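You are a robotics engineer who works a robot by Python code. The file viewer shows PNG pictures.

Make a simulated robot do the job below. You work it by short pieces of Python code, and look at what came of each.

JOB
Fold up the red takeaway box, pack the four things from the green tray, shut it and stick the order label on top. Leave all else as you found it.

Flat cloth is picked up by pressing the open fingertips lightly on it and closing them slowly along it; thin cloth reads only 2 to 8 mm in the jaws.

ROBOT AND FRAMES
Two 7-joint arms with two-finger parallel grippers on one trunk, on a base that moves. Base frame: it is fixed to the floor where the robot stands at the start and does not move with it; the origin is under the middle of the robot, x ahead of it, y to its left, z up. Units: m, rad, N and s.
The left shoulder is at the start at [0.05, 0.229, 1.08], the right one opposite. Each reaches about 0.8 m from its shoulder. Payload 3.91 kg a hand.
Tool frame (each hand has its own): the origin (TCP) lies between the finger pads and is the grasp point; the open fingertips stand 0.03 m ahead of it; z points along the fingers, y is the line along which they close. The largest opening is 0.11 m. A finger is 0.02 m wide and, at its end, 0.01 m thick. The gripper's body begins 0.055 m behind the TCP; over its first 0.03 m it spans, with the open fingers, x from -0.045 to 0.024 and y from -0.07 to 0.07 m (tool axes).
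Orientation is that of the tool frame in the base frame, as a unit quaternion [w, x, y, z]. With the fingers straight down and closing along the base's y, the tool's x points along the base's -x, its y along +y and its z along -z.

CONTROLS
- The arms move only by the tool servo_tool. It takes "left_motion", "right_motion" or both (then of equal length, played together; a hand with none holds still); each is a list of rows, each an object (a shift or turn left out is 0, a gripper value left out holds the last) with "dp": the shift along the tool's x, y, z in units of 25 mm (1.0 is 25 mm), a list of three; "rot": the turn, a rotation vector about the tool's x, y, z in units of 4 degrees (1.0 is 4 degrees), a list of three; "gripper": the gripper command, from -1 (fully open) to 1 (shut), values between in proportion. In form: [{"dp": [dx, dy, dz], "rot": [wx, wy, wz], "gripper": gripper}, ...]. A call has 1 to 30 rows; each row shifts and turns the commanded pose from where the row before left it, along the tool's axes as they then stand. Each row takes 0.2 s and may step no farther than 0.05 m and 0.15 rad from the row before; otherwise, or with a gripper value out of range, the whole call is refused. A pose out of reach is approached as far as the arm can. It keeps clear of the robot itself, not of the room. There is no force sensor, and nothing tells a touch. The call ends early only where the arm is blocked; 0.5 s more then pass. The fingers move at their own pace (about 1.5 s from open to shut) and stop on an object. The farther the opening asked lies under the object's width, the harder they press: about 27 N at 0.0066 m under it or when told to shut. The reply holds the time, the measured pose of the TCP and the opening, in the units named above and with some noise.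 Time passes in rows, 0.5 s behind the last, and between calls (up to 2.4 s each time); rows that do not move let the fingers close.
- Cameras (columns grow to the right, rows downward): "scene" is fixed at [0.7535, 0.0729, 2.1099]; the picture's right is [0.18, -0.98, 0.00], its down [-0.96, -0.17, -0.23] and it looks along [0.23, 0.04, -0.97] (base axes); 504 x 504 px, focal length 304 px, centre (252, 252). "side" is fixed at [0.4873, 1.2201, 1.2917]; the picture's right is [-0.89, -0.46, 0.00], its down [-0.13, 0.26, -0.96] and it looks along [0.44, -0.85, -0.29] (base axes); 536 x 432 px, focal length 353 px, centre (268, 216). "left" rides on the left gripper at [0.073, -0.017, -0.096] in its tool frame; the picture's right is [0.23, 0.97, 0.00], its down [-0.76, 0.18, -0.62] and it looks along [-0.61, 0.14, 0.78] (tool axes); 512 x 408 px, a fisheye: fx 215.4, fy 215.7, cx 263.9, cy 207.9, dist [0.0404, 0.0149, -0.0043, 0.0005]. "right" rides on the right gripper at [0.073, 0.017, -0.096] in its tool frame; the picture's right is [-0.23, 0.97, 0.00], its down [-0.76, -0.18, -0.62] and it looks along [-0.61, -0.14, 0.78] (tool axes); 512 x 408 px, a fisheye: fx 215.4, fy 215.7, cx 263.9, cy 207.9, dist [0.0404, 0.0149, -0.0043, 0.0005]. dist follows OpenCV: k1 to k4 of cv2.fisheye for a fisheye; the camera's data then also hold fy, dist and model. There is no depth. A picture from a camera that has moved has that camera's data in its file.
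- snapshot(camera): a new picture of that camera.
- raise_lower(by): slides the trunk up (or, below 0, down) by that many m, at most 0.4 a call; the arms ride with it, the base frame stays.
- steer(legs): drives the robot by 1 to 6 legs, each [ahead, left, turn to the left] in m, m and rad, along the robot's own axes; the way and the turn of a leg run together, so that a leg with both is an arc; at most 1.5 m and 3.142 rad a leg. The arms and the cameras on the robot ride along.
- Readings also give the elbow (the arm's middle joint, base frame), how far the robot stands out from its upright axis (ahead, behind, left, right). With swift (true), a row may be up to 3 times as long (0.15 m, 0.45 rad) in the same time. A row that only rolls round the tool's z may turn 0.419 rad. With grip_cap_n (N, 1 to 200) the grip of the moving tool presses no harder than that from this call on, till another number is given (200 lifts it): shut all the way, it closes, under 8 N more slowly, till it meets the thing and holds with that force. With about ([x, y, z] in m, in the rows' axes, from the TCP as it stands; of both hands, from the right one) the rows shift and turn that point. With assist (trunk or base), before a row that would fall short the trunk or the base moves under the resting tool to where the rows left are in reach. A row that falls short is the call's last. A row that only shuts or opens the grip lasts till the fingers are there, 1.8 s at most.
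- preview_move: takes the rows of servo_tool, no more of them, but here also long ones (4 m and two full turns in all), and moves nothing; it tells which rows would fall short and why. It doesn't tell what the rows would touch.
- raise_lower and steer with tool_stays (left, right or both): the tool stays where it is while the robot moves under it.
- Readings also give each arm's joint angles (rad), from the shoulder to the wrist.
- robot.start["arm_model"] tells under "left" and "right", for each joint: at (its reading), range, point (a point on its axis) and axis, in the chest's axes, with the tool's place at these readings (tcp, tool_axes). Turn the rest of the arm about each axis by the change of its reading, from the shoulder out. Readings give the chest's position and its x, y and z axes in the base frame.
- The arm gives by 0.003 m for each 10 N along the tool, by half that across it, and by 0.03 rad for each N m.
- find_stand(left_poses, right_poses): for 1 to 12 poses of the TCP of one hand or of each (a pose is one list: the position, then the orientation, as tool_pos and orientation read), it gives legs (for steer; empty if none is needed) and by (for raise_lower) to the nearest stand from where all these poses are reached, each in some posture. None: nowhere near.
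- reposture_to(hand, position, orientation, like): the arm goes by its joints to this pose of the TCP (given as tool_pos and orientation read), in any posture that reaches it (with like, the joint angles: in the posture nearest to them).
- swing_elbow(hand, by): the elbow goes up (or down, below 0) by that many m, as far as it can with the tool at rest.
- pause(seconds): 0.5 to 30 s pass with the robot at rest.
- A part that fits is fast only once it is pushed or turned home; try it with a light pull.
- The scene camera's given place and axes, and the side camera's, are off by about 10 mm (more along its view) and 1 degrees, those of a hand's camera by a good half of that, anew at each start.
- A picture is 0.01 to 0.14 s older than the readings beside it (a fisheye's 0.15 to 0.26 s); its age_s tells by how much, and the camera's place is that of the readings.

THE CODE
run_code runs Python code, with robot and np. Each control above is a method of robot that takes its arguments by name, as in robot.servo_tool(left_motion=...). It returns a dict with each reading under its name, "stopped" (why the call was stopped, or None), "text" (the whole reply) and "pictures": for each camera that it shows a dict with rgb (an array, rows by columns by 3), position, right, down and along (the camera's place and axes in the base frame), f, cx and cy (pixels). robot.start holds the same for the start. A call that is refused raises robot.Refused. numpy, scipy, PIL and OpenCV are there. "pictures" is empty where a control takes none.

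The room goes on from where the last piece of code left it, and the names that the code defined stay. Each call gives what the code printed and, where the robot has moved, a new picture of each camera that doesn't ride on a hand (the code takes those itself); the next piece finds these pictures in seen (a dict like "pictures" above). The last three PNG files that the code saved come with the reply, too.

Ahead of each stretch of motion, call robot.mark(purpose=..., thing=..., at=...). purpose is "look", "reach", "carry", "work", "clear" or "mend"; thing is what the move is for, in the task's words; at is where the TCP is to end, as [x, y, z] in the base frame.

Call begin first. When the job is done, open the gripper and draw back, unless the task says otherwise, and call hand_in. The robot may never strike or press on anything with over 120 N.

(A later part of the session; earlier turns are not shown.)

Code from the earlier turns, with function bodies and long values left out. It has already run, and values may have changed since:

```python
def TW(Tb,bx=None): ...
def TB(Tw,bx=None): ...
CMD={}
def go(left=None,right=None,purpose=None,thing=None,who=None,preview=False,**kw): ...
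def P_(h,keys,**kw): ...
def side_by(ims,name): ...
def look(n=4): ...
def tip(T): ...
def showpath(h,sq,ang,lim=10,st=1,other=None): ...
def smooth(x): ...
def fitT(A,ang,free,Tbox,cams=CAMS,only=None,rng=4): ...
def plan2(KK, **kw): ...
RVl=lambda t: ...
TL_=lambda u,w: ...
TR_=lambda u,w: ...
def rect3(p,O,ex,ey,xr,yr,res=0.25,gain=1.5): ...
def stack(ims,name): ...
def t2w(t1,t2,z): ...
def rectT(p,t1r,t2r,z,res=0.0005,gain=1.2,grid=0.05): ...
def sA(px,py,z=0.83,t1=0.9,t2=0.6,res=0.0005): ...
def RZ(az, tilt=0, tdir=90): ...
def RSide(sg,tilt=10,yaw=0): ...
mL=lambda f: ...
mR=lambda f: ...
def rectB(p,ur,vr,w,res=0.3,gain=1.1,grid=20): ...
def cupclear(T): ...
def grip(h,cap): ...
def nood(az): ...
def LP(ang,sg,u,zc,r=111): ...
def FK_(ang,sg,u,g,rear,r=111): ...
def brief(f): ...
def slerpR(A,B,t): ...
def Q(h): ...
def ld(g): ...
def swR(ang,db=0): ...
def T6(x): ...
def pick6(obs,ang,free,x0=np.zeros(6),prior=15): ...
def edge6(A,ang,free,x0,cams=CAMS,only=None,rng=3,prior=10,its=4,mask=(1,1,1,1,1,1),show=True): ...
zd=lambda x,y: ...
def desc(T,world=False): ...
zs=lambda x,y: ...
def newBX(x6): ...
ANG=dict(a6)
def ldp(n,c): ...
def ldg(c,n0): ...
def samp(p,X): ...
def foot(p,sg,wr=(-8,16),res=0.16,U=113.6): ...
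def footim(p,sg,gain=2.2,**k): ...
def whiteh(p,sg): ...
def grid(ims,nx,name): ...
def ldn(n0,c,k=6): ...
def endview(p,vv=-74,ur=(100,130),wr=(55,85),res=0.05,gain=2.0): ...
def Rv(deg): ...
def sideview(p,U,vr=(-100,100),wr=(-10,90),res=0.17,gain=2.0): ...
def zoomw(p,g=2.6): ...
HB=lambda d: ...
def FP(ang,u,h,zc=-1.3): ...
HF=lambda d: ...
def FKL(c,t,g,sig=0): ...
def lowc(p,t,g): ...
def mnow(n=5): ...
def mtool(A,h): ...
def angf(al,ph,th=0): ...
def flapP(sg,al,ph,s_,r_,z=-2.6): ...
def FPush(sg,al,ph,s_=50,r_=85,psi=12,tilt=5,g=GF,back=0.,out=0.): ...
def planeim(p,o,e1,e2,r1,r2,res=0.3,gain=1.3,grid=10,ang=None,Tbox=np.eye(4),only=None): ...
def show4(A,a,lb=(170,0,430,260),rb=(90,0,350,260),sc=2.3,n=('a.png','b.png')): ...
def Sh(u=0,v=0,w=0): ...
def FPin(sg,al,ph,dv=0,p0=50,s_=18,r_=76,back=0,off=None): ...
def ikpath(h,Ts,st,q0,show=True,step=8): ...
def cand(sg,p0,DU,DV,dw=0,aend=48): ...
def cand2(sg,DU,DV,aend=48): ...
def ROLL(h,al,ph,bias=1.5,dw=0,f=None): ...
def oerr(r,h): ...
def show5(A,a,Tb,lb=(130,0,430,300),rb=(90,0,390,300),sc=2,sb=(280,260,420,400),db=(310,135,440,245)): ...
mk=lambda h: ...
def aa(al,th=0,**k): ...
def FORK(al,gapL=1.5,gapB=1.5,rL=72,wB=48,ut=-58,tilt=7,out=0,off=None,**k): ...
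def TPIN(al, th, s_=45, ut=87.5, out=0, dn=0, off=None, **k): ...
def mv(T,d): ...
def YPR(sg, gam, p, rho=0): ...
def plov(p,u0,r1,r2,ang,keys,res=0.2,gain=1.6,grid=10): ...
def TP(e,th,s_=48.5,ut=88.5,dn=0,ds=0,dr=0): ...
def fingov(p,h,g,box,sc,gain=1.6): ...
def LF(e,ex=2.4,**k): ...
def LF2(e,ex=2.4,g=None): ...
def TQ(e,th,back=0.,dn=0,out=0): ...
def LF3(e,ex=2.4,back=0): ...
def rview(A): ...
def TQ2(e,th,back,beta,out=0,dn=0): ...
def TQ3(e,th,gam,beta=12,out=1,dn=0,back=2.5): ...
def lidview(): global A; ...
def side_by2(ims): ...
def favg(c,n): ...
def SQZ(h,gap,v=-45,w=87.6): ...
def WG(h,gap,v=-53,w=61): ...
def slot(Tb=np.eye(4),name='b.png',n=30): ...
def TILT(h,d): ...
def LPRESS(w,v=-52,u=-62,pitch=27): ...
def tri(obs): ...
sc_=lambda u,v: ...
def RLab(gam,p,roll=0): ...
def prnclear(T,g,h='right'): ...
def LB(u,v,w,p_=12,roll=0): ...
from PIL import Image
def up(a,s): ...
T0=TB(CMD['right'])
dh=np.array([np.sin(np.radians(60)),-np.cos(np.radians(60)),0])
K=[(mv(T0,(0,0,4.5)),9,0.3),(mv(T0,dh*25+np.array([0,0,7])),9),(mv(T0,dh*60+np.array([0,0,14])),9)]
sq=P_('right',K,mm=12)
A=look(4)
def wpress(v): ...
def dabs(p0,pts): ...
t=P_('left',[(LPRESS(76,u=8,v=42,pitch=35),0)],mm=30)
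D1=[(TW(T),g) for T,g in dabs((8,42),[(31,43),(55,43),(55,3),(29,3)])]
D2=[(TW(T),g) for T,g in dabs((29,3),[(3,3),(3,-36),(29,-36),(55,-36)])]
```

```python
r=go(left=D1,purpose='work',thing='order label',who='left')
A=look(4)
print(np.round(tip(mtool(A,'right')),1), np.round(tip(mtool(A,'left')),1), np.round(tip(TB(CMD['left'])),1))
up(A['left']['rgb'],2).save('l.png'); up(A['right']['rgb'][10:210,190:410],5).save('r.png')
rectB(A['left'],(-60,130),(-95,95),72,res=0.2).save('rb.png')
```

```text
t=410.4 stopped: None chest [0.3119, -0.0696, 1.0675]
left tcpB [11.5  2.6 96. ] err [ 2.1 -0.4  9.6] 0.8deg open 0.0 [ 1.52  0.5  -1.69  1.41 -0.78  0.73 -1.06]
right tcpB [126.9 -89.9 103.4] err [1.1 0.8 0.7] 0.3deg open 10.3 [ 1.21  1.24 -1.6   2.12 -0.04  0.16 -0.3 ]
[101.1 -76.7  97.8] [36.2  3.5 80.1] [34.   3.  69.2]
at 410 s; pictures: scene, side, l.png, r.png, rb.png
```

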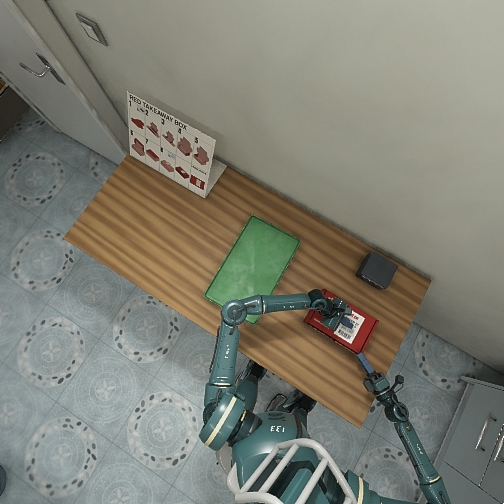

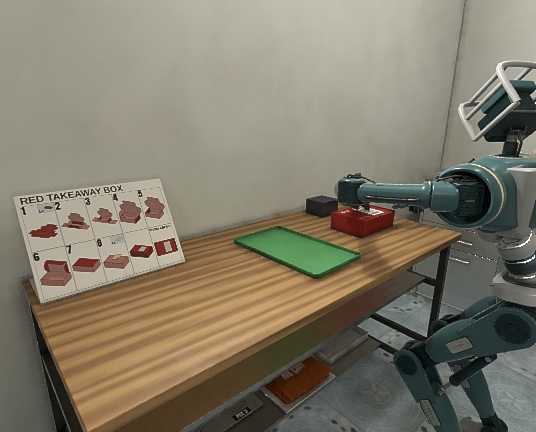

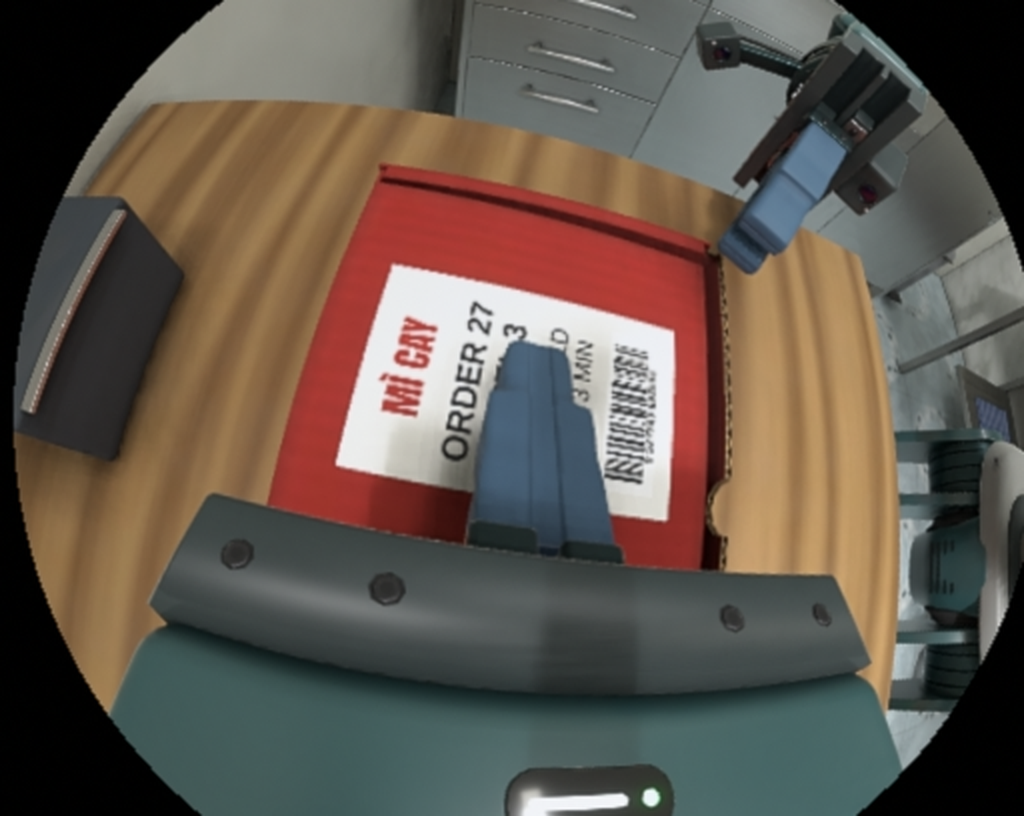

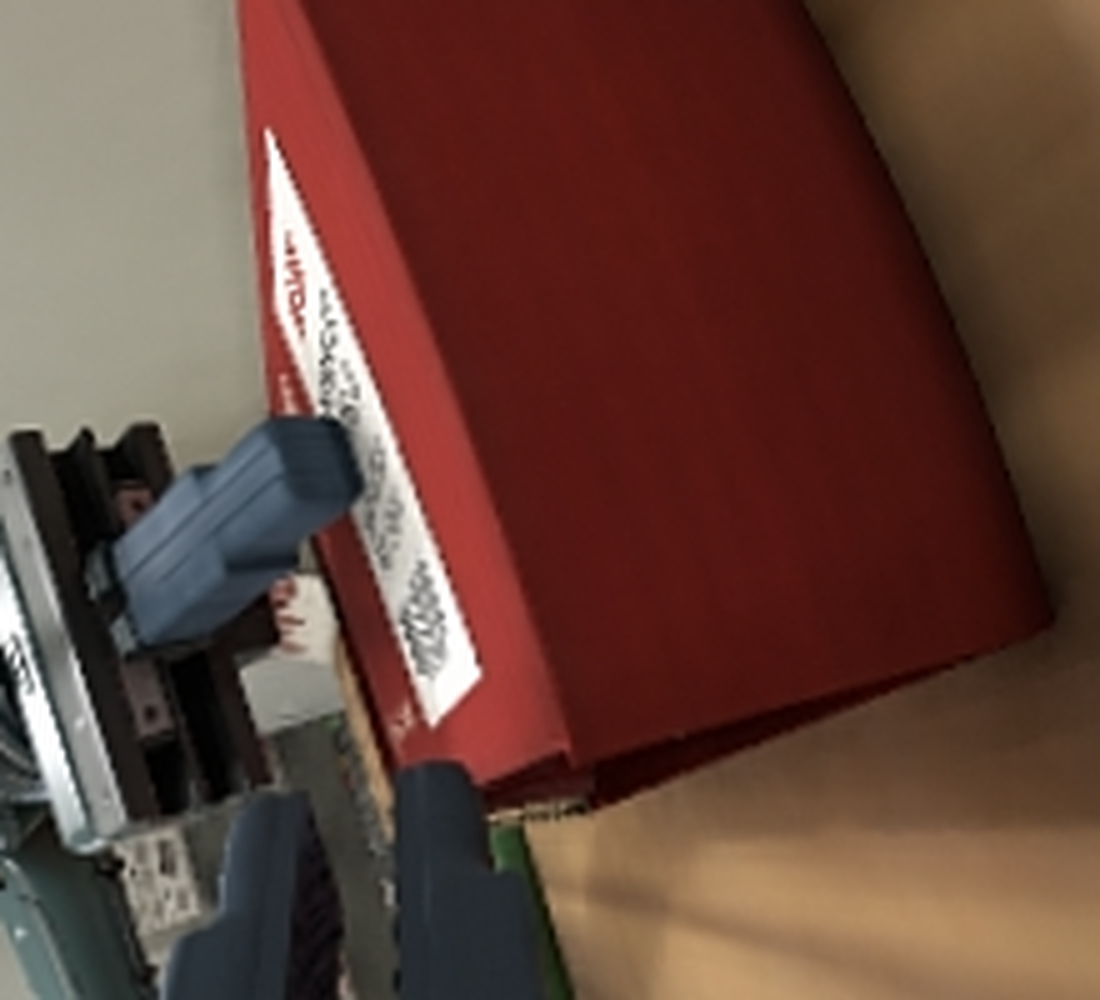

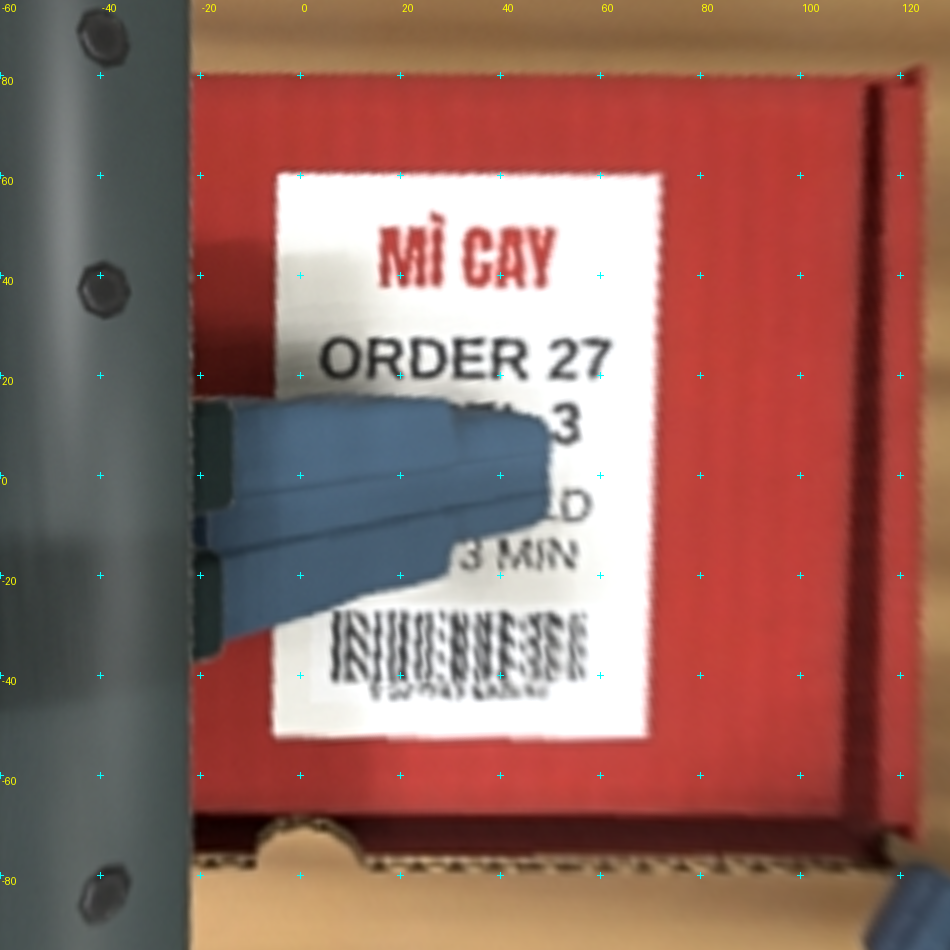

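```python
r=go(left=D2,purpose='work',thing='order label',who='left')
A=look(4)
print(np.round(tip(mtool(A,'right')),1), np.round(tip(mtool(A,'left')),1), np.round(tip(TB(CMD['left'])),1))
up(A['left']['rgb'],2).save('l.png'); up(A['right']['rgb'][10:210,190:410],5).save('r.png')
rectB(A['left'],(-60,130),(-95,95),72,res=0.2).save('rb.png')
```

```text
t=415.2 stopped: None chest [0.3122, -0.069, 1.0651]
left tcpB [ 36.6 -35.4  95.6] err [ 1.2  0.6 10.6] 0.8deg open 0.0 [ 1.56  0.5  -1.75  1.57 -0.86  0.6  -0.92]
right tcpB [127.3 -89.5 103.5] err [1.4 1.1 0.8] 0.3deg open 10.3 [ 1.23  1.24 -1.61  2.12 -0.04  0.16 -0.28]
[102.1 -75.4  97.2] [ 61.6 -35.   77.3] [ 60.  -36.   67.8]
at 415 s; pictures: scene, side, l.png, r.png, rb.png
```

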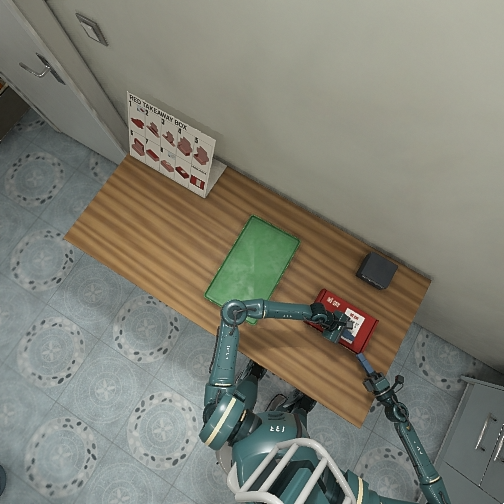

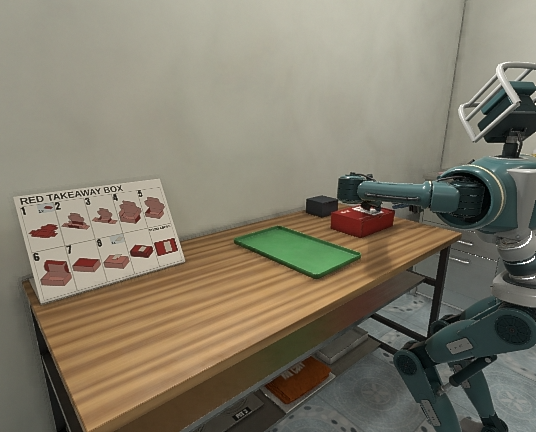

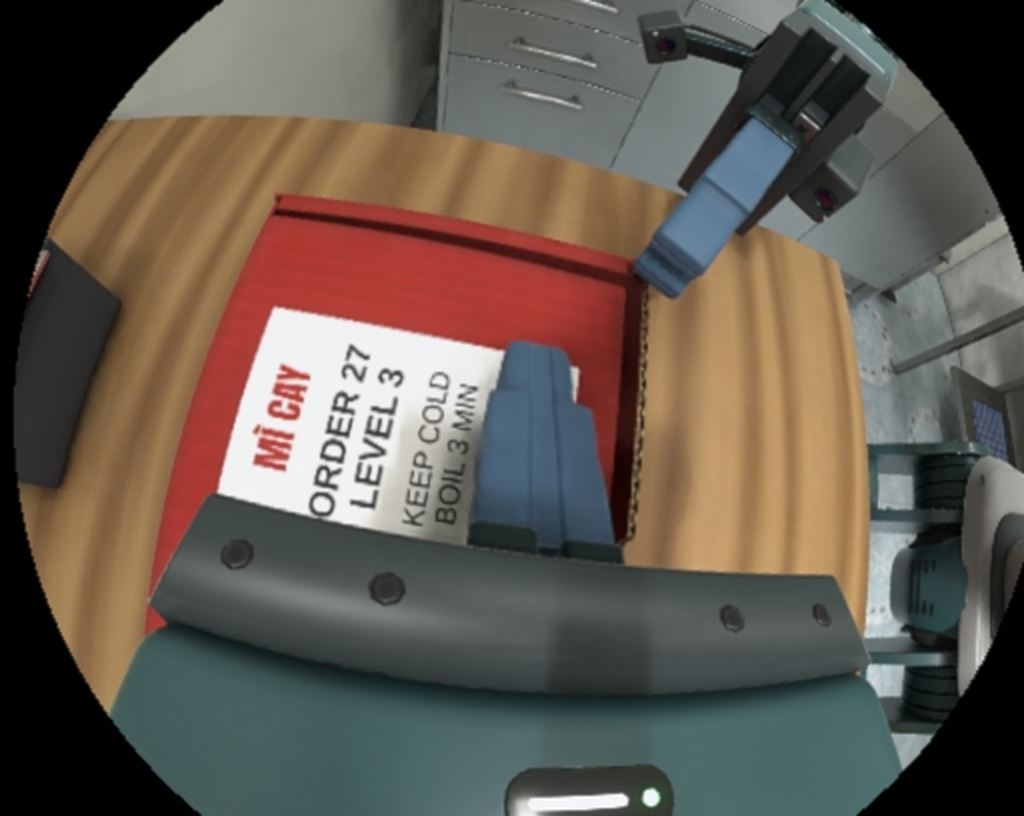

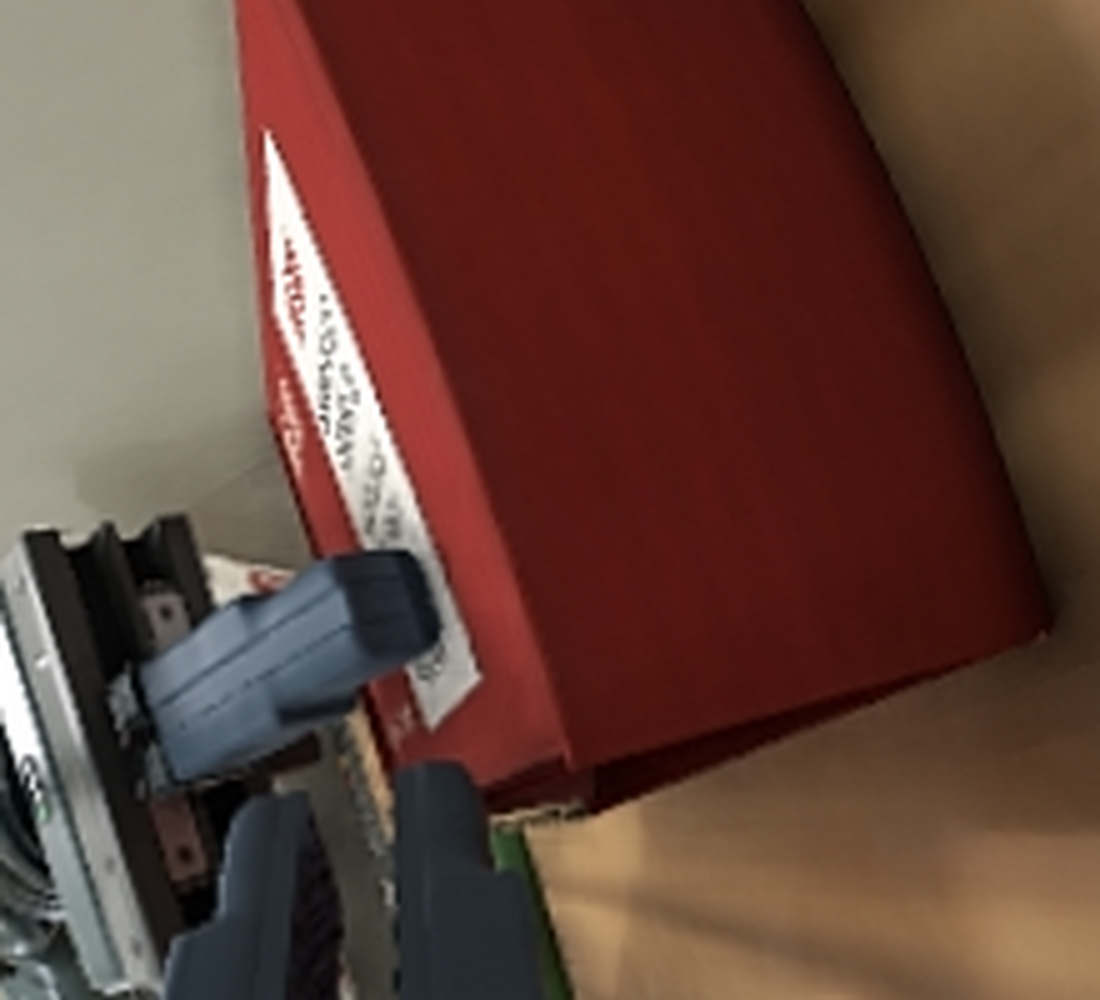

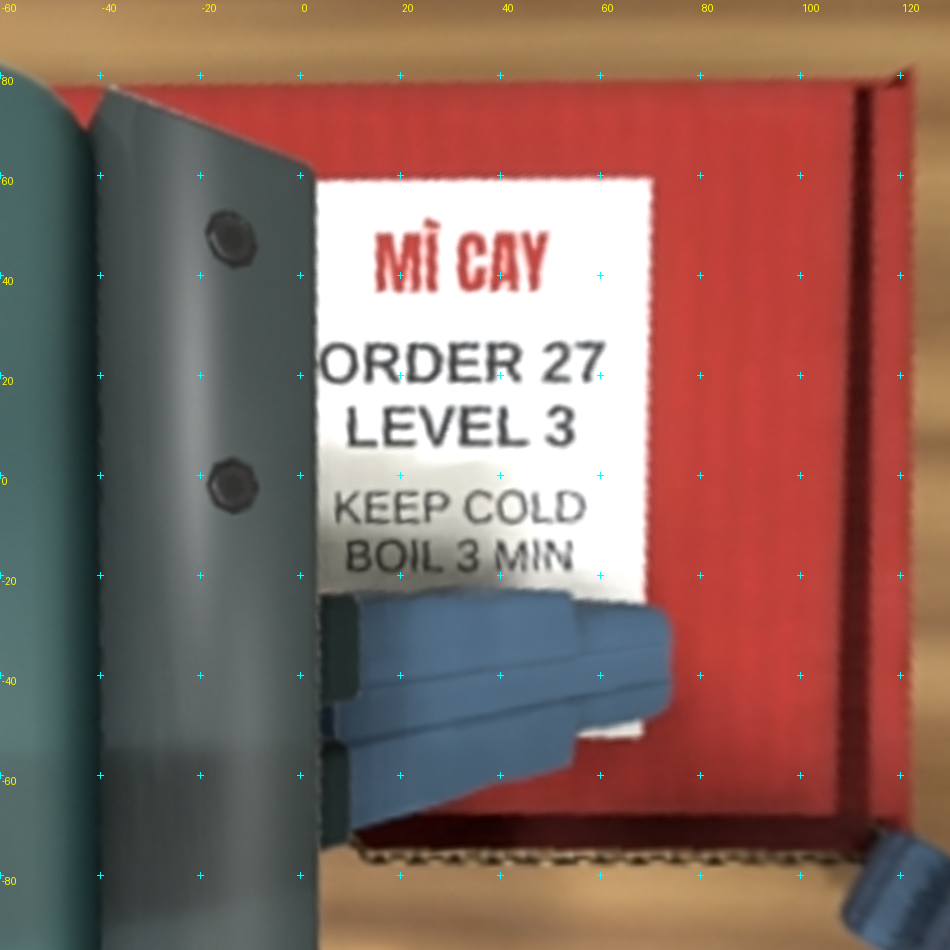

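```python
TL0=TB(CMD['left']); TR0=TB(CMD['right'])
KL=[(LPRESS(92,u=53,v=-36,pitch=35),0,0.6),(LPRESS(150,u=-30,v=-25,pitch=35),50),(LPRESS(215,u=-150,v=-10,pitch=35),110)]
KR=[(mv(TR0,(15,-8,30)),15),(mv(TR0,(85,-20,135)),110)]
sl=P_('left',KL,mm=30); sr=P_('right',KR,mm=18)
print(len(sl),len(sr))
showpath('left',sl,ANG,lim=25); showpath('right',sr,ANG,lim=25)
r=go(left=sl,right=sr,preview=True)
```

```text
12 11
[ 60. -36.  75.] 0 {'lid': 'f-:-0', 'tuck': 'F+:23'} tab 68.6 
[ 59. -36.  89.] 0 {'lid': 'f-:13'} tab 82.6 
[ 47. -35. 105.] 6 {} tab 98.7 
[ 25. -32. 121.] 20 {} tab 114.4 
[  2. -29. 137.] 34 {} tab 130.1 
[-20. -26. 152.] 47 {} tab 145.8 
[-44. -23. 166.] 59 {} tab 159.4 
[-68. -20. 179.] 71 {} tab 172.4 
[-92. -17. 192.] 84 {} tab 185.5 
[-116.  -14.  205.] 96 {} tab 198.5 
[-135.  -11.  216.] 105 {} tab 209.0 
[-145.  -10.  221.] 110 {} tab 214.2 
[104. -78. 103.] 10 {'F': 'f+:17', 'lid': 'f+:20', 'tuck': 'f+:20', 'eFR': 'f+:20', 'oR': 'f+:18', 'sR': 'f+:17', 'iR': 'f+:16', 'dR': 'f+:20'} tab 55.8 
[110. -81. 116.] 13 {} tab 68.4 
[118. -84. 130.] 18 {} tab 82.9 
[127. -86. 144.] 31 {} tab 97.0 
[137. -88. 158.] 44 {} tab 111.1 
[146. -89. 172.] 57 {} tab 125.1 
[155. -91. 187.] 69 {} tab 139.2 
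[165. -92. 201.] 82 {} tab 151.9 
[174. -94. 215.] 95 {} tab 159.8 
[182. -95. 226.] 105 {} tab 166.0 
[185. -96. 232.] 110 {} tab 169.2 
12 rows; every row is in reach
at 415 s; pictures: scene, side
```

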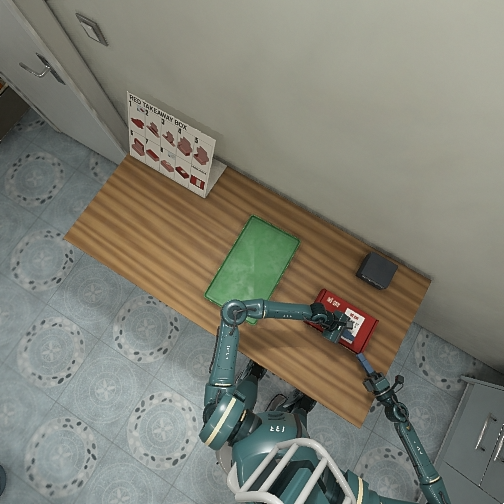

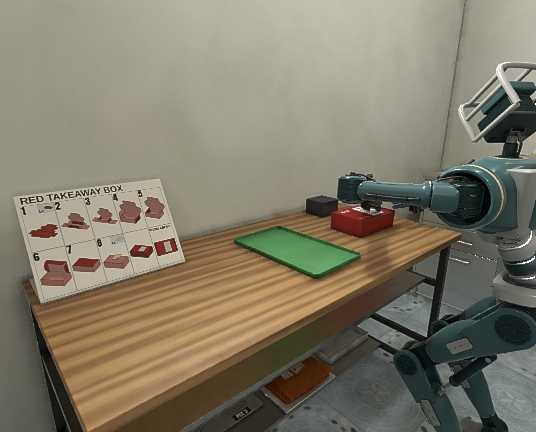

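```python
r=go(left=sl,right=sr,purpose='clear',thing='red takeaway box',who='left')
A=look(6)
up(A['left']['rgb'],2).save('l.png'); up(A['right']['rgb'],2).save('r.png')
a=rectB(A['scene'],(-150,150),(-110,110),72,res=0.5)
b=Image.fromarray(np.clip(A['side']['rgb'],0,255).astype(np.uint8)).crop((300,180,420,268)).resize((600,440),Image.BICUBIC)
side_by([a,b],'f.png')
```

```text
t=418.0 stopped: None chest [0.3128, -0.0689, 1.067]
left tcpB [-169.   -11.3  242.3] err [ 0.5 -1.3  4.2] 0.3deg open 110.1 [ 1.76  0.91 -1.58  1.48 -0.65  1.2  -1.08]
right tcpB [ 210.8 -109.7  238.2] err [-0.   1.   0.5] 0.1deg open 110.1 [ 1.85  1.54 -1.8   2.16 -0.48  0.52  0.47]
at 418 s; pictures: scene, side, l.png, r.png, f.png
```

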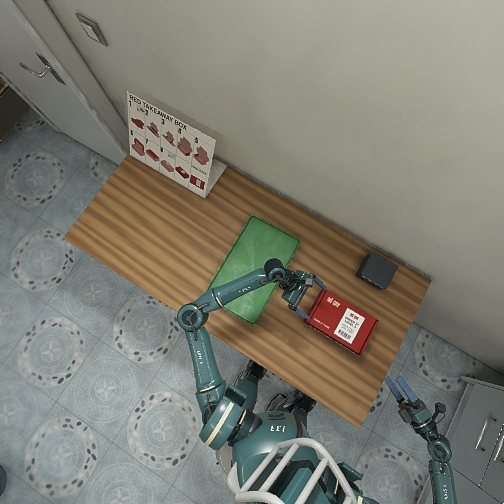

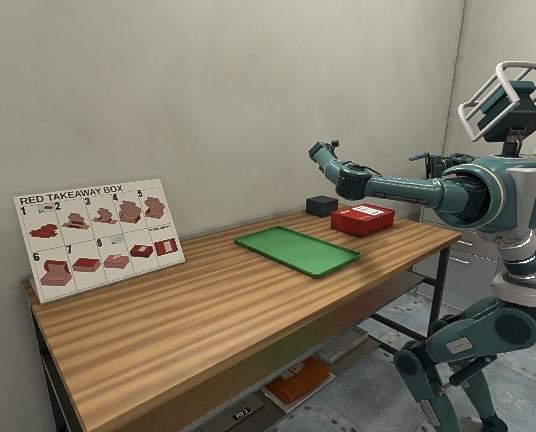

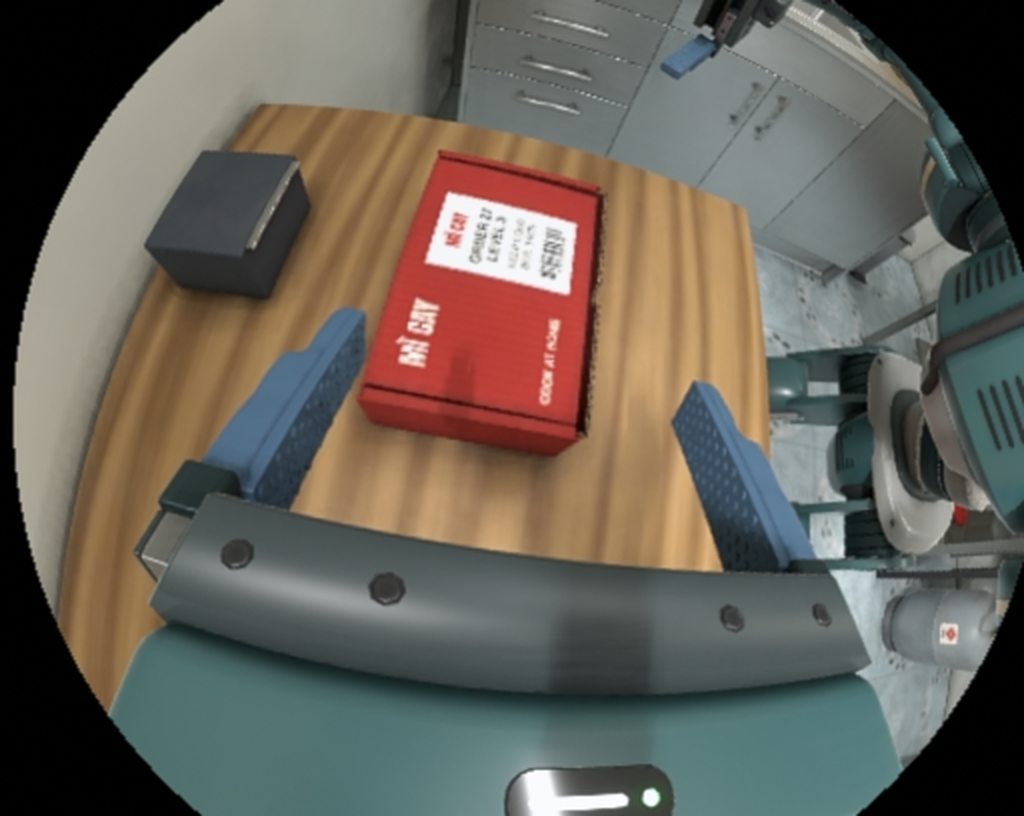

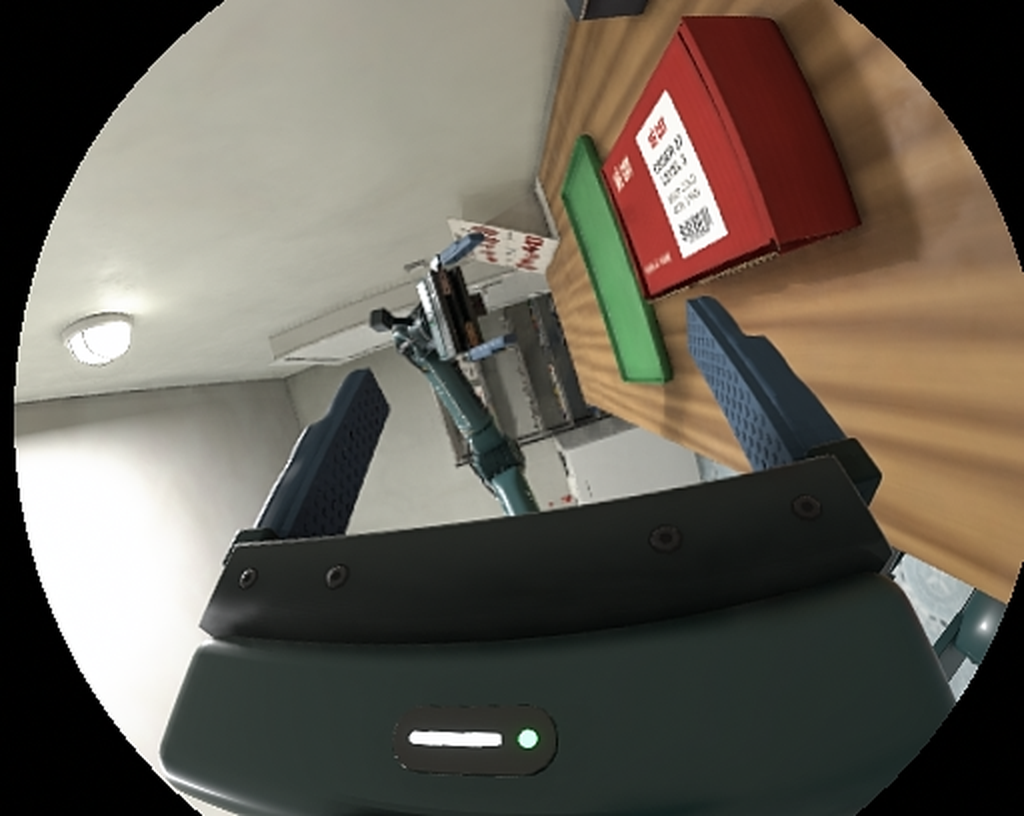

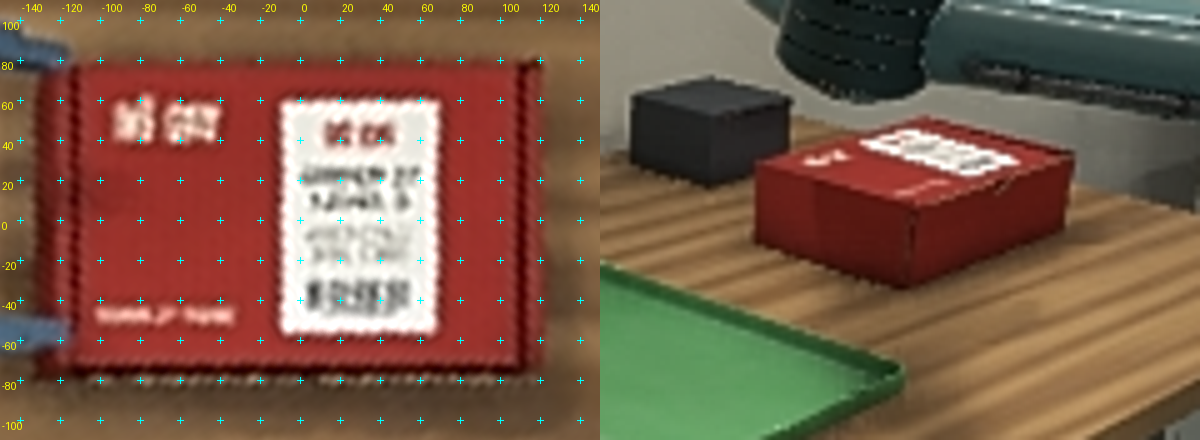

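```python
S=robot.start['pictures']
A2=look(4)
def cc(a,box,s): return Image.fromarray(np.clip(a,0,255).astype(np.uint8)).crop(box).resize((int((box[2]-box[0])*s),int((box[3]-box[1])*s)),Image.BICUBIC)
side_by([cc(S['scene']['rgb'],(50,70,450,440),1.5),cc(A2['scene']['rgb'],(50,70,450,440),1.5)],'c1.png')
side_by([cc(S['side']['rgb'],(0,150,480,432),1.25),cc(A2['side']['rgb'],(0,150,480,432),1.25)],'c2.png')
cc(A2['left']['rgb'],(160,60,320,240),6).save('c3.png')
```

```text
at 418 s; pictures: c1.png, c2.png, c3.png
```

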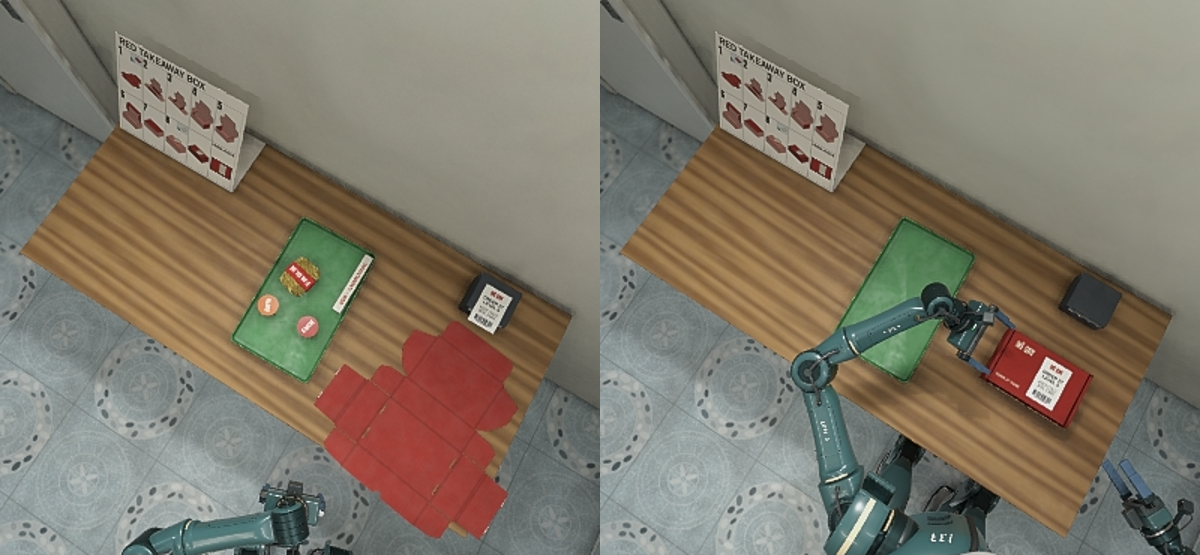

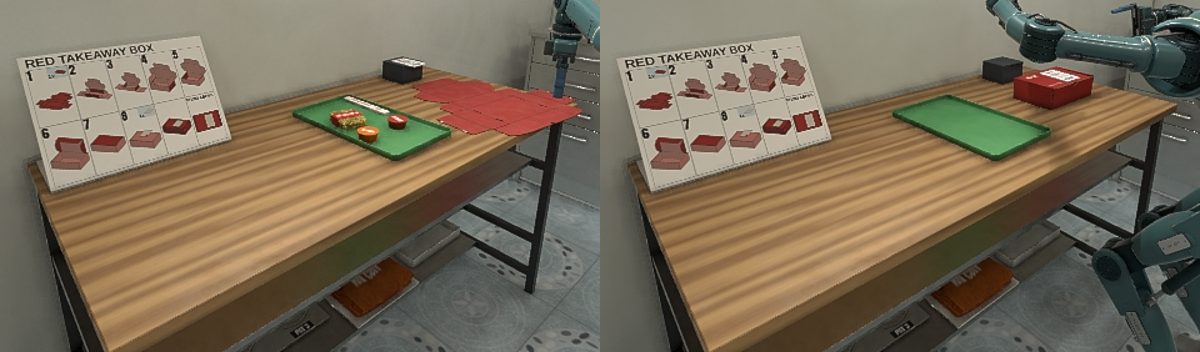

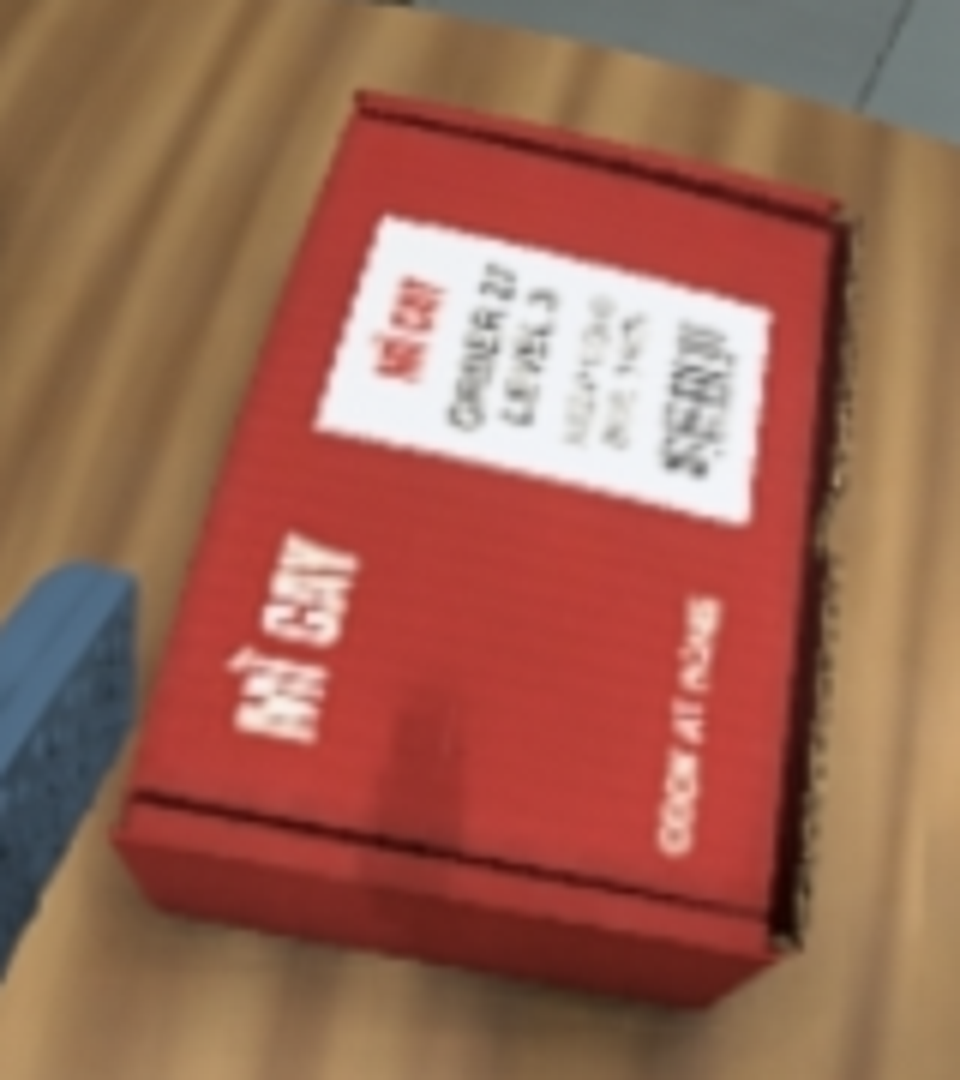

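Request:
hand_in()

```text
Handed in.
```

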